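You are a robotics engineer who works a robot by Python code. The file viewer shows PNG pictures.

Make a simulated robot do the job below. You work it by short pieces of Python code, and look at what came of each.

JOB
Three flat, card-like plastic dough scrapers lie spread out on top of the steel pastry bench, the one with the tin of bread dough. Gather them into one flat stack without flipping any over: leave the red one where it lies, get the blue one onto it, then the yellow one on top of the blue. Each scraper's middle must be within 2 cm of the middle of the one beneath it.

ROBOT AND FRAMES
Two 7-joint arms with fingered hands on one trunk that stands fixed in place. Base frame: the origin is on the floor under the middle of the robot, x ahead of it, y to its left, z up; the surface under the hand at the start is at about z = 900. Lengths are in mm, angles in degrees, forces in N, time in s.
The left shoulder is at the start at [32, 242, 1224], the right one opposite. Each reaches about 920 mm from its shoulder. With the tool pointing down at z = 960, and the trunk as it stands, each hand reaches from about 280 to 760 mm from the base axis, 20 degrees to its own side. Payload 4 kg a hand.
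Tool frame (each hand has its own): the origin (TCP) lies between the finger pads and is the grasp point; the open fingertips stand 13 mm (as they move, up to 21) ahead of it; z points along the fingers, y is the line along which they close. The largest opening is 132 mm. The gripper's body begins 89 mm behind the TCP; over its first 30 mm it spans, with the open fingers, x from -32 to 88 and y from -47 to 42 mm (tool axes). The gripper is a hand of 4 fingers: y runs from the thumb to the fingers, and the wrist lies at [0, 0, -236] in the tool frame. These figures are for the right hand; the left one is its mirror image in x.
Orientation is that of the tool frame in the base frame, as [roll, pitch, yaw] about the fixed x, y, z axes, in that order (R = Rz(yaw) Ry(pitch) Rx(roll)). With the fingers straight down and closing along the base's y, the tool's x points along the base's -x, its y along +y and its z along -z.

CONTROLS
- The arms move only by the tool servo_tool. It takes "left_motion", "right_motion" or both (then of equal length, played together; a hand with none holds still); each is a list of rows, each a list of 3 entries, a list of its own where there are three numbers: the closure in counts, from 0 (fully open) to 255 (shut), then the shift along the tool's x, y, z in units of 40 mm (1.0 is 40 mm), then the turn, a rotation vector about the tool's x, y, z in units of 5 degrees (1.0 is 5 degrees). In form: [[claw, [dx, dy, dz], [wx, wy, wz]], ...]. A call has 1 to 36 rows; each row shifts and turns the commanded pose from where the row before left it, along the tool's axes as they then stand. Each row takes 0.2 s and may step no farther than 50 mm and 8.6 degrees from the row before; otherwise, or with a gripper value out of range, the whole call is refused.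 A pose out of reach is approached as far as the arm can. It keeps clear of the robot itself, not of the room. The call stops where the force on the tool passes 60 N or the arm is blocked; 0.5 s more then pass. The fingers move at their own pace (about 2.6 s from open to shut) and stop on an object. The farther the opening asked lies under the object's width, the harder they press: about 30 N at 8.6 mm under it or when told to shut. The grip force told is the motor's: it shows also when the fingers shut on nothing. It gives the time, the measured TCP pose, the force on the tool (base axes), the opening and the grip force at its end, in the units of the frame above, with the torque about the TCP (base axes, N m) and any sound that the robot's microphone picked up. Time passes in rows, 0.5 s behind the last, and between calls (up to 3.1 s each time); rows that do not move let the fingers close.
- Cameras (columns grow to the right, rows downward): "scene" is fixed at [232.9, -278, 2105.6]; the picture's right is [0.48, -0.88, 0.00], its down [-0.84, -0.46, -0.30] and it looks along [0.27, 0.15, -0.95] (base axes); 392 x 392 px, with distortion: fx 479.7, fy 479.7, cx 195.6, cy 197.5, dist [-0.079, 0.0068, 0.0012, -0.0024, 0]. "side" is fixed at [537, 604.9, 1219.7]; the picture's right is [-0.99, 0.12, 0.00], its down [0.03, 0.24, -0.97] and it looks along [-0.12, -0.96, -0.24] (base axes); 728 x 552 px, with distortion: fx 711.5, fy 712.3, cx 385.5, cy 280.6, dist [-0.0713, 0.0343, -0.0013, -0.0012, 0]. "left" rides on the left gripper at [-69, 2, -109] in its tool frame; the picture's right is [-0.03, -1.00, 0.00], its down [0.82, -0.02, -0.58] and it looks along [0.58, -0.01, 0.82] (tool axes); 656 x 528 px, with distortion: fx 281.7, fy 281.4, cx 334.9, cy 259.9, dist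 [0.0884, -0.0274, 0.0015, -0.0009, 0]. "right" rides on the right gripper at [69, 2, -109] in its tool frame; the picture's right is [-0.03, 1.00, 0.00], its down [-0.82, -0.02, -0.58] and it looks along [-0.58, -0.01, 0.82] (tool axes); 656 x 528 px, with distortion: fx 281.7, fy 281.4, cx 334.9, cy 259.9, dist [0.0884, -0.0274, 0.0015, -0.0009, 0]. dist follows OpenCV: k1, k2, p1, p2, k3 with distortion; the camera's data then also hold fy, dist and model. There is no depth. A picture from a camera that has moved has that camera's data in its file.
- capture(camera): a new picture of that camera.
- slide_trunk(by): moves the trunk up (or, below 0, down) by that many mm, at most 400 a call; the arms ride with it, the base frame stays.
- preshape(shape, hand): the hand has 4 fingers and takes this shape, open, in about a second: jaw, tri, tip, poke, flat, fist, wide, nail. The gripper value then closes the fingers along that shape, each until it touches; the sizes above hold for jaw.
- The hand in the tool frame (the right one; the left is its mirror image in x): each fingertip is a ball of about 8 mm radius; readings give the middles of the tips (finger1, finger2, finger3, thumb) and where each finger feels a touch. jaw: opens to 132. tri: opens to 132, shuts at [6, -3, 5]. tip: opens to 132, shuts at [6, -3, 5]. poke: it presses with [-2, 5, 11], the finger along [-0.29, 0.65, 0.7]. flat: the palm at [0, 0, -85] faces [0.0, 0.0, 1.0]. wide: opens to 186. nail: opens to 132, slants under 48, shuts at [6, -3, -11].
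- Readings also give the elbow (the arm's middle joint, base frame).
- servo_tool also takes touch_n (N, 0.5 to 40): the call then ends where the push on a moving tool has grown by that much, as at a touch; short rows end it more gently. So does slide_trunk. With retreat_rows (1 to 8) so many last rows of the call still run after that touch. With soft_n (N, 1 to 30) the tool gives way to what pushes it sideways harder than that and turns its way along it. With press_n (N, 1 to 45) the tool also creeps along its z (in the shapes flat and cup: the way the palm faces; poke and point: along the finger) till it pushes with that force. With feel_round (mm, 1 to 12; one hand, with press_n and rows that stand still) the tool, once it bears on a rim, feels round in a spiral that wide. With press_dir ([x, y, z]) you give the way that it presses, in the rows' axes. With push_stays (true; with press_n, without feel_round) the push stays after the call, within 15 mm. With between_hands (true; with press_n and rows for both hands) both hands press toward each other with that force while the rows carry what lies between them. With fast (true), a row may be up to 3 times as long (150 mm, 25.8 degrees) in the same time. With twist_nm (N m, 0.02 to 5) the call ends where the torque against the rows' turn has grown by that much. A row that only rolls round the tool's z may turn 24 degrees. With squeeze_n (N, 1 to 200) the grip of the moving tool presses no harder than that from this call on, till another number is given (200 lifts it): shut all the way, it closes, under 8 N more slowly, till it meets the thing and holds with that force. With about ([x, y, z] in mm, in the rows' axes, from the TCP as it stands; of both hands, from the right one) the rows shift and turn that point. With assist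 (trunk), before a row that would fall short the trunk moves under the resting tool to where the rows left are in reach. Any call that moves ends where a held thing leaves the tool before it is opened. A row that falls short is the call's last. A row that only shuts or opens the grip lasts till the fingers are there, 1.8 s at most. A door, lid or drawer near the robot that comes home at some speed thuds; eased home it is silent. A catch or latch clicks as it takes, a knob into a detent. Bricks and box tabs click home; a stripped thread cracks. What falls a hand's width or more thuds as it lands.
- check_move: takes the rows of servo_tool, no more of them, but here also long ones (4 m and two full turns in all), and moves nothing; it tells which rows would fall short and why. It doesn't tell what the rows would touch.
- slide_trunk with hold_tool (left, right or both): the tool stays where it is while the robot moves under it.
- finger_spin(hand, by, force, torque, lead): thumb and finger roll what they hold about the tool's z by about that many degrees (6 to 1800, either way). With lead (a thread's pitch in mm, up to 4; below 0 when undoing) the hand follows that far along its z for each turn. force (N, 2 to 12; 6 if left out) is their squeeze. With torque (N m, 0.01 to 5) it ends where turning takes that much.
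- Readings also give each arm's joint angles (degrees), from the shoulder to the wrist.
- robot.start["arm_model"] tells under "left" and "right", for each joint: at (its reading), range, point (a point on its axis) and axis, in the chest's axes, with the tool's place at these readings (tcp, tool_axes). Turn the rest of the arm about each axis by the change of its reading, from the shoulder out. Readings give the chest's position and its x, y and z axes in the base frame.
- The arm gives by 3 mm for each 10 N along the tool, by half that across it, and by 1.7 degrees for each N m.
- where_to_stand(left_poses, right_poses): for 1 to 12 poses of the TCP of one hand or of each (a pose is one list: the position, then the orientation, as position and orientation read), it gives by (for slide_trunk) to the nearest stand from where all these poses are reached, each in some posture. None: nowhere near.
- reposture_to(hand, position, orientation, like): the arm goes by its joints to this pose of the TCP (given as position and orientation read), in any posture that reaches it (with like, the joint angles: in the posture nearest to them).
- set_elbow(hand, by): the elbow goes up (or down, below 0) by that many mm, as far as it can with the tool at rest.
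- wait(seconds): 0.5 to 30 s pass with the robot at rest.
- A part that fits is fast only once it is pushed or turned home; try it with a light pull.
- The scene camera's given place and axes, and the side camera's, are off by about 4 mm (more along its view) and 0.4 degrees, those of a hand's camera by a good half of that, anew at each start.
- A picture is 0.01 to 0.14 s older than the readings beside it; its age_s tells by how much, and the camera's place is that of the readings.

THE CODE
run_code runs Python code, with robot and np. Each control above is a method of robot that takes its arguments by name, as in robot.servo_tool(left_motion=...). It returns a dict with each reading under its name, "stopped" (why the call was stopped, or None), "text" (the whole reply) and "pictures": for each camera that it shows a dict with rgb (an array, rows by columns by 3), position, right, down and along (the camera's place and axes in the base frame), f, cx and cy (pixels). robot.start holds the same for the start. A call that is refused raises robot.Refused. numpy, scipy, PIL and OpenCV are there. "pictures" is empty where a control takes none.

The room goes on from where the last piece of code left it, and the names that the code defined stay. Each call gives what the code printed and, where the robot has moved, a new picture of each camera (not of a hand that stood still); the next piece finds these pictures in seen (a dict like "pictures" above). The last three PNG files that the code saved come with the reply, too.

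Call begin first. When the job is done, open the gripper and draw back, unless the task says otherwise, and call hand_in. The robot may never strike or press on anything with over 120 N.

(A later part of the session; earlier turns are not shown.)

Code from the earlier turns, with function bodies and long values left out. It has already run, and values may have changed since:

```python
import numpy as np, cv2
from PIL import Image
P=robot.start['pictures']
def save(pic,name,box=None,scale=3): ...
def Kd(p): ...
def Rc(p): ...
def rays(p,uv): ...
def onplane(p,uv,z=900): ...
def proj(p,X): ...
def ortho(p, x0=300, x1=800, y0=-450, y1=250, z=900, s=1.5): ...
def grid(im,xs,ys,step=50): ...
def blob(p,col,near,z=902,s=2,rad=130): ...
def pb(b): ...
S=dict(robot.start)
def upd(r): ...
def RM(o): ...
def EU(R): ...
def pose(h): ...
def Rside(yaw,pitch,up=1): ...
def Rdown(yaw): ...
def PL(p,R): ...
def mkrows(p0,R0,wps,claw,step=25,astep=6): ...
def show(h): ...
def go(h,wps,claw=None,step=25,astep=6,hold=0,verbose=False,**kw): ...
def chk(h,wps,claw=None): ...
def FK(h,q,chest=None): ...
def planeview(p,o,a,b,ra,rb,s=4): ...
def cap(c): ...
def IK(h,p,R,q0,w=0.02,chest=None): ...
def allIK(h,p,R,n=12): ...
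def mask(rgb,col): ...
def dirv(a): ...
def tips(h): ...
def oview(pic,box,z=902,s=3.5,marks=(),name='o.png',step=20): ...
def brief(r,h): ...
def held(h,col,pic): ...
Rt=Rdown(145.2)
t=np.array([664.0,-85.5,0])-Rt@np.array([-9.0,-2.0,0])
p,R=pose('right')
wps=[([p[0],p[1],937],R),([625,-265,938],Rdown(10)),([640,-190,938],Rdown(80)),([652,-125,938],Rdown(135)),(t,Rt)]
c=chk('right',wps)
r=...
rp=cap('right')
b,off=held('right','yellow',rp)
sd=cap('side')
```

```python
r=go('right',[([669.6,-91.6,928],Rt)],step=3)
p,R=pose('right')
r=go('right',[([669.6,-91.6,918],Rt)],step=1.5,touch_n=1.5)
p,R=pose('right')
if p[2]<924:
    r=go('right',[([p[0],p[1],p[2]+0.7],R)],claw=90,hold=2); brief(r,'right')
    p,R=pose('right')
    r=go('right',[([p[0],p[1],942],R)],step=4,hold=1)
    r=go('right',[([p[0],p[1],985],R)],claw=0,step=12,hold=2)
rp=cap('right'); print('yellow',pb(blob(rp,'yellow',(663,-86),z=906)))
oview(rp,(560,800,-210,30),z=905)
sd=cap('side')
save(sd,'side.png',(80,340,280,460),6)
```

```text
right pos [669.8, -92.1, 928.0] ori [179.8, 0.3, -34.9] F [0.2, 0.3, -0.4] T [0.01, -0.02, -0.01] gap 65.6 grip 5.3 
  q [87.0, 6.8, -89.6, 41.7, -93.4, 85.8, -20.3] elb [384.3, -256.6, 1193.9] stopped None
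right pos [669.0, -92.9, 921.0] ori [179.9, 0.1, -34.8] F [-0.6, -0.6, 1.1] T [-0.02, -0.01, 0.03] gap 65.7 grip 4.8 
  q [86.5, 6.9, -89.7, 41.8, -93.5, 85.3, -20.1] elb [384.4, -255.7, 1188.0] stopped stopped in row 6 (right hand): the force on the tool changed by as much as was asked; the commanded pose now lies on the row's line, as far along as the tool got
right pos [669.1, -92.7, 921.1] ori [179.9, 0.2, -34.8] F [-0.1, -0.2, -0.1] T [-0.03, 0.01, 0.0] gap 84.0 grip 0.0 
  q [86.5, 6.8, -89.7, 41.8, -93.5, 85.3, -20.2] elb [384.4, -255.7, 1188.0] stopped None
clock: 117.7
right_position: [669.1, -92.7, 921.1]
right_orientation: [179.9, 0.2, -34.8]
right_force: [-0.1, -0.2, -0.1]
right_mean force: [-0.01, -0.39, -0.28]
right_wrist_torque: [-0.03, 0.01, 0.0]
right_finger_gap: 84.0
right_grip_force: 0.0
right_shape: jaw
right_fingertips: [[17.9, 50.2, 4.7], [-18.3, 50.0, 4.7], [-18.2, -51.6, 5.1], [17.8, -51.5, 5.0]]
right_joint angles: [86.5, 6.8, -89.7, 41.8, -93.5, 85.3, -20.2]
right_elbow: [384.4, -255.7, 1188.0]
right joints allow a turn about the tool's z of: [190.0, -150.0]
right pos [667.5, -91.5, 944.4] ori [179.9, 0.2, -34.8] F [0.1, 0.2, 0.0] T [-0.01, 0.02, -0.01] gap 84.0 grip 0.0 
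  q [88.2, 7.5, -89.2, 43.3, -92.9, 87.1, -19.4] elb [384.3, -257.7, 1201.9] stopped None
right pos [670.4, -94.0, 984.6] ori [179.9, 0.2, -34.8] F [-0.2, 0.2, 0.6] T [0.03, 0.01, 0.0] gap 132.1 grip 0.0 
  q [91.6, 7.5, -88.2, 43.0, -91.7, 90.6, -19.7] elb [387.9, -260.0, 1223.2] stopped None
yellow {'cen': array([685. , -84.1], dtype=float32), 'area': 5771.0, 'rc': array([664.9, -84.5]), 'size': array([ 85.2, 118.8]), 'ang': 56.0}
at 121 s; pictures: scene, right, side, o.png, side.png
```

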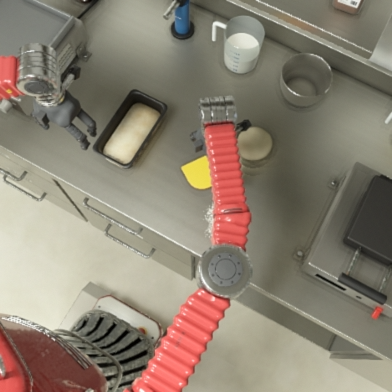

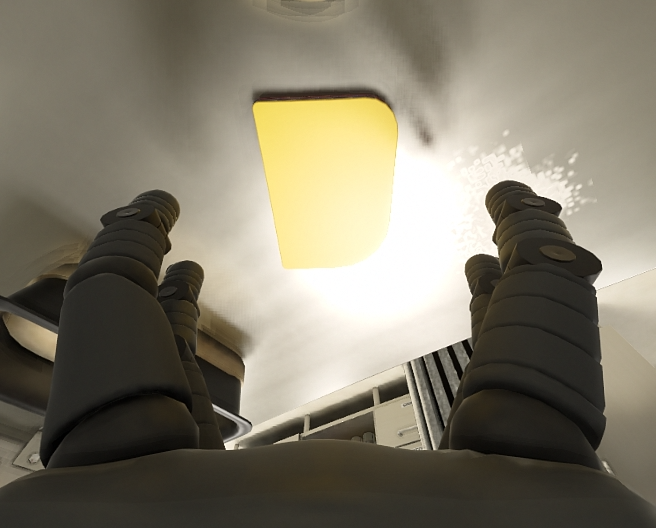

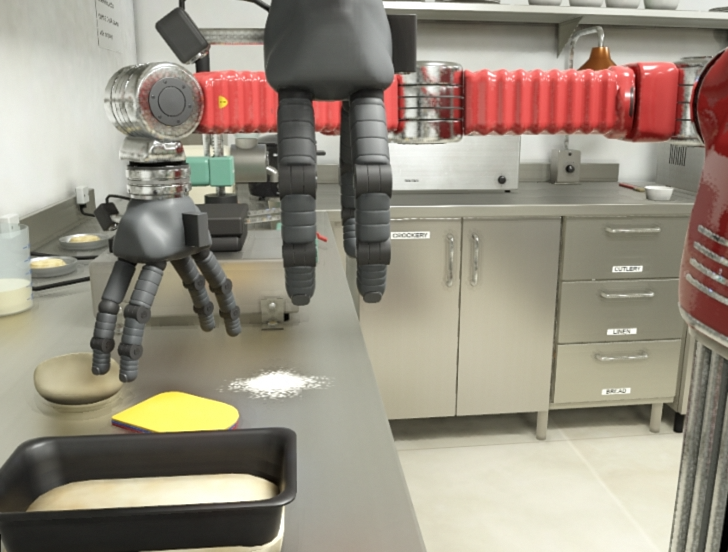

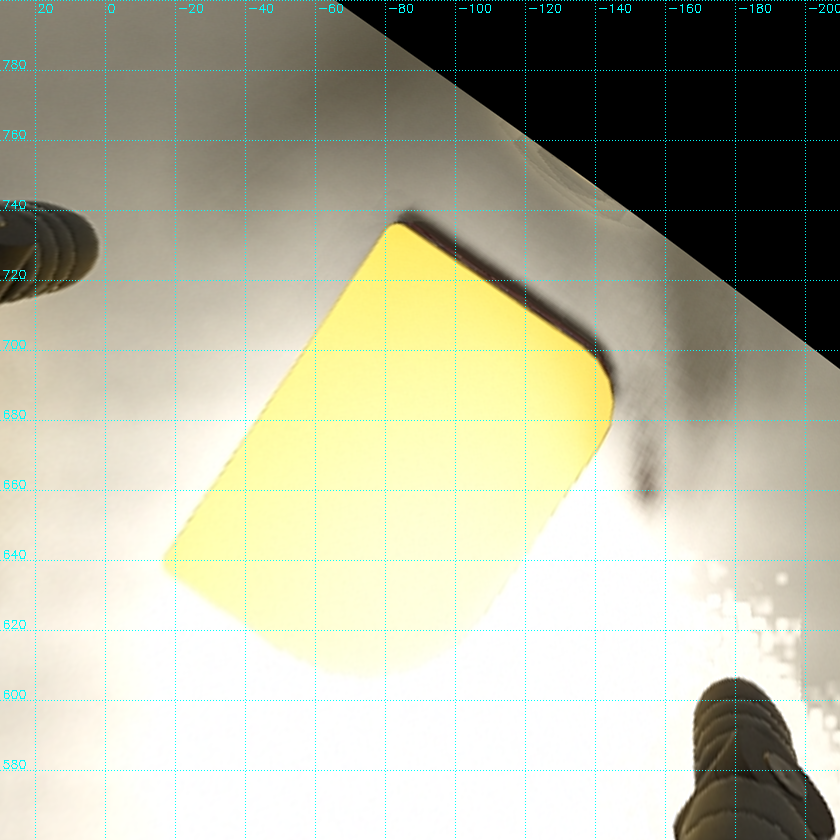

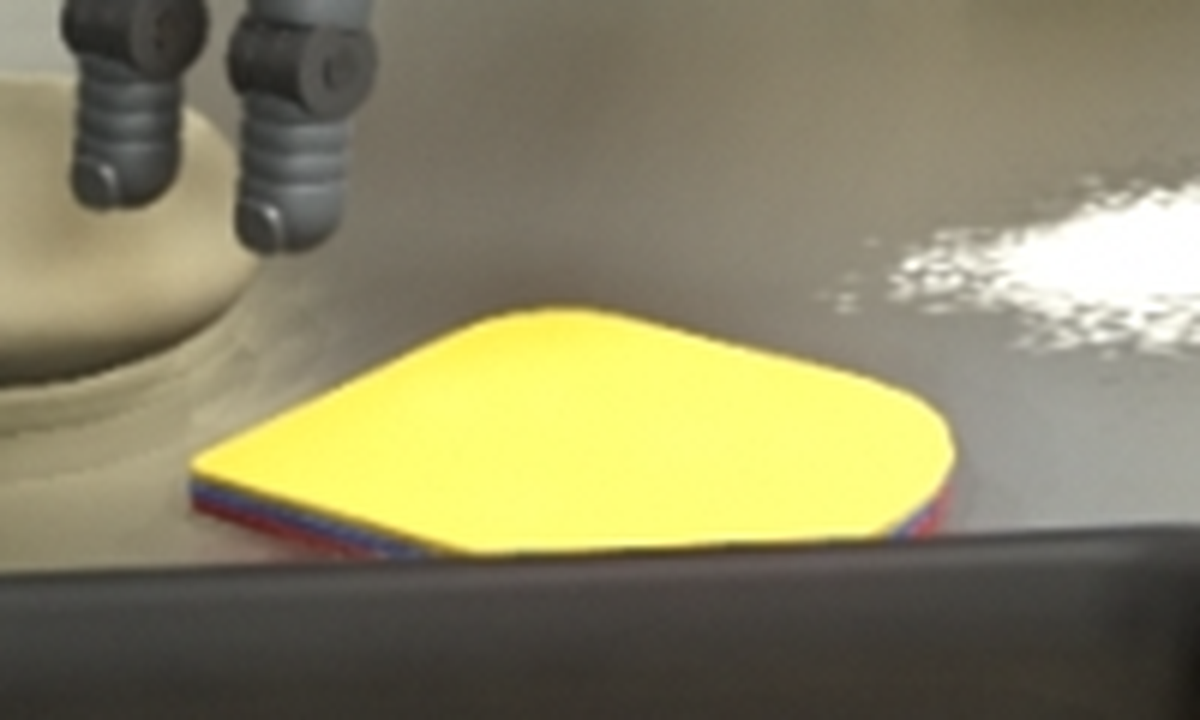

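```python
p,R=pose('right')
r=go('right',[([640,-110,1090],R),([530,-300,1130],Rdown(100))],claw=0)
r=go('left',[],claw=0,hold=3)
upd(robot.wait(seconds=4))
sc=cap('scene'); sd=cap('side')
print('start red',pb(blob(P['scene'],'red',(650,-86),z=902)))
print('now yellow',pb(blob(sc,'yellow',(650,-86),z=906)))
Image.fromarray(np.hstack([P['scene']['rgb'],sc['rgb']]).astype(np.uint8)).resize((1568,784),Image.LANCZOS).save('cmp.png')
save(sd,'side.png',(80,340,280,460),6)
```

```text
right pos [530.3, -298.2, 1128.1] ori [-179.5, 0.0, -79.7] F [-0.8, -1.2, -0.6] T [0.0, -0.01, -0.02] gap 132.2 grip 0.2 
  q [102.6, 49.7, -81.7, 92.0, -83.2, 105.2, 33.3] elb [279.7, -489.2, 1277.8] stopped None
left pos [521.3, 199.6, 1132.7] ori [179.9, -0.2, -179.9] F [-0.5, 1.2, -0.5] T [0.01, 0.01, -0.02] gap 131.1 grip 0.1 
  q [105.0, 39.6, -84.3, 93.7, -79.3, 103.0, -34.2] elb [316.1, 445.1, 1294.8] stopped None
start red {'cen': array([650.7, -86.4], dtype=float32), 'area': 10341.5, 'rc': array([648.6, -87. ]), 'size': array([ 89. , 123.5]), 'ang': 55.3}
now yellow {'cen': array([650.9, -86.1], dtype=float32), 'area': 10172.75, 'rc': array([648.8, -86.8]), 'size': array([ 88.2, 122.9]), 'ang': 55.5}
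at 130 s; pictures: scene, right, left, side, cmp.png, side.png
```

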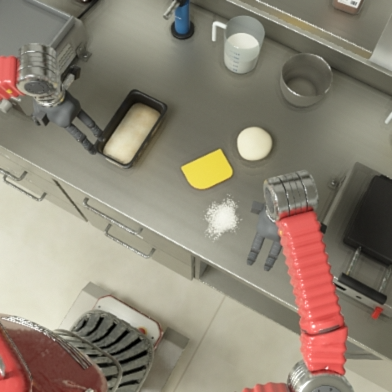

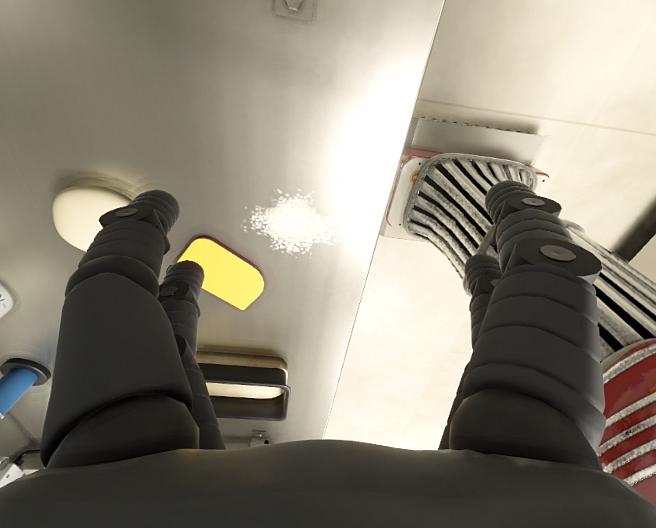

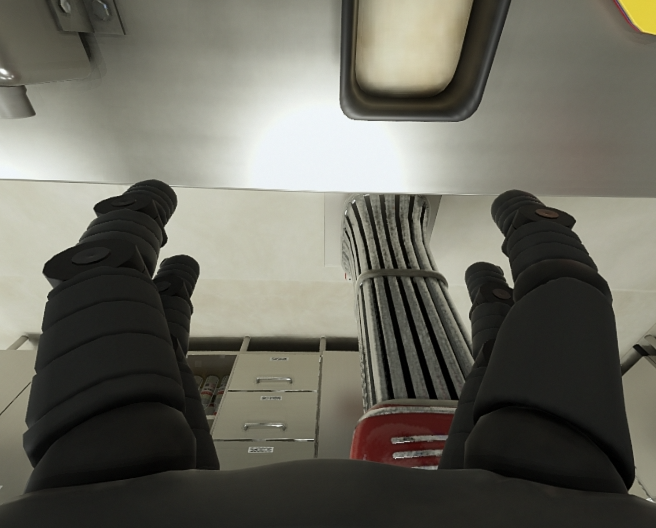

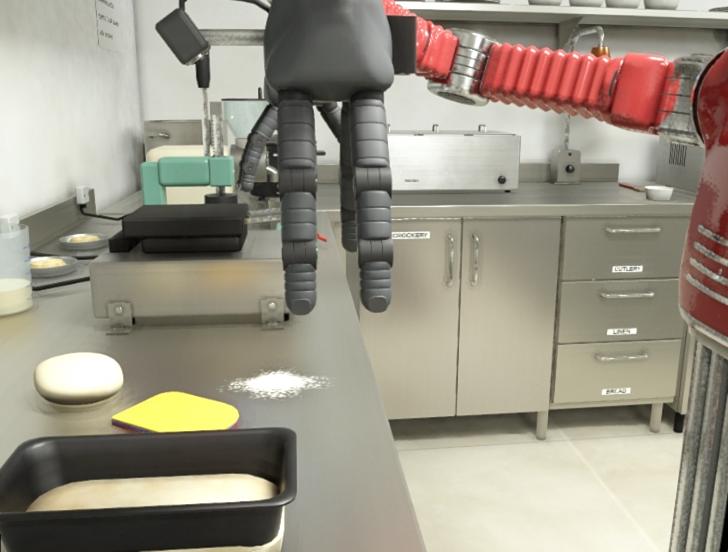

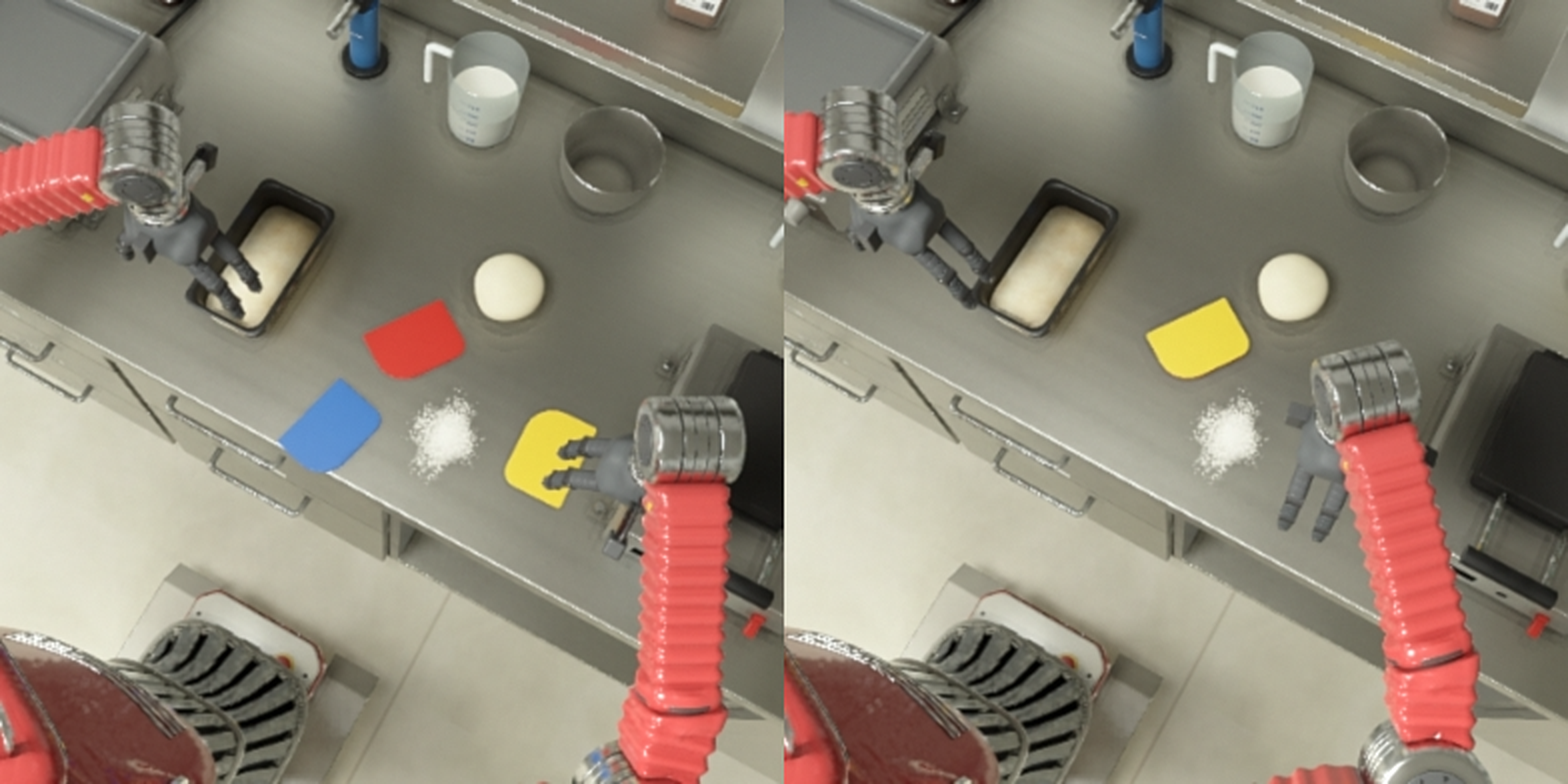

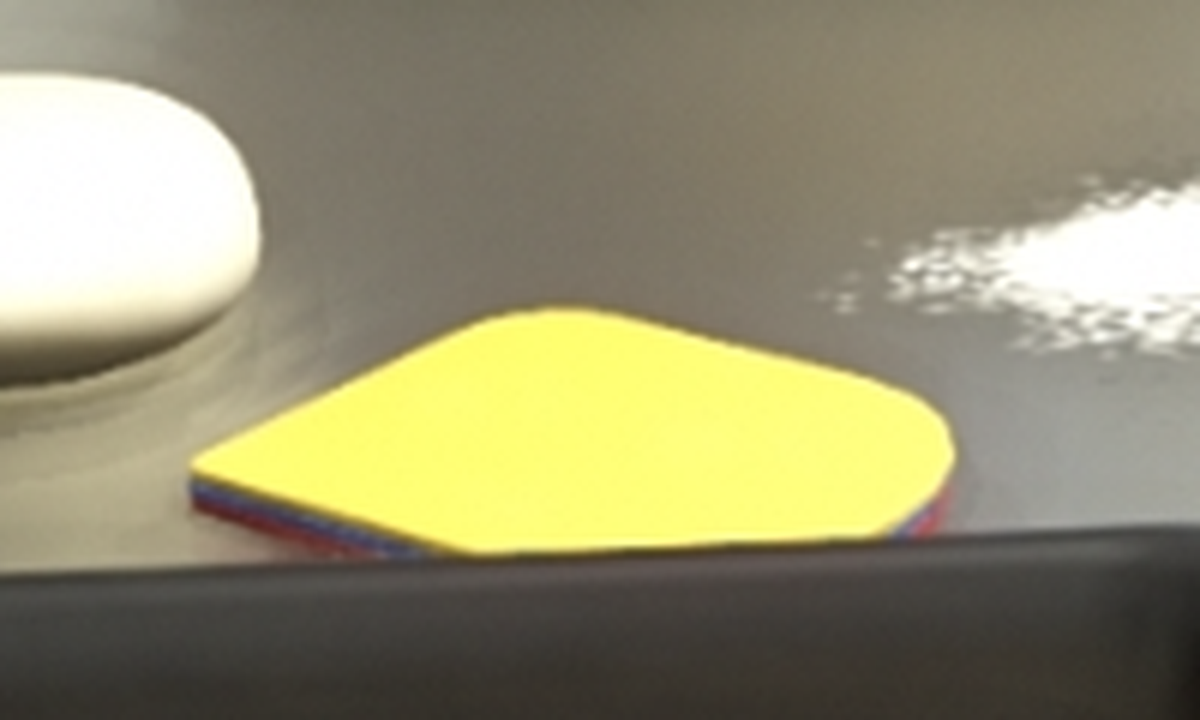

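Request:
hand_in()

```text
Handed in.
```

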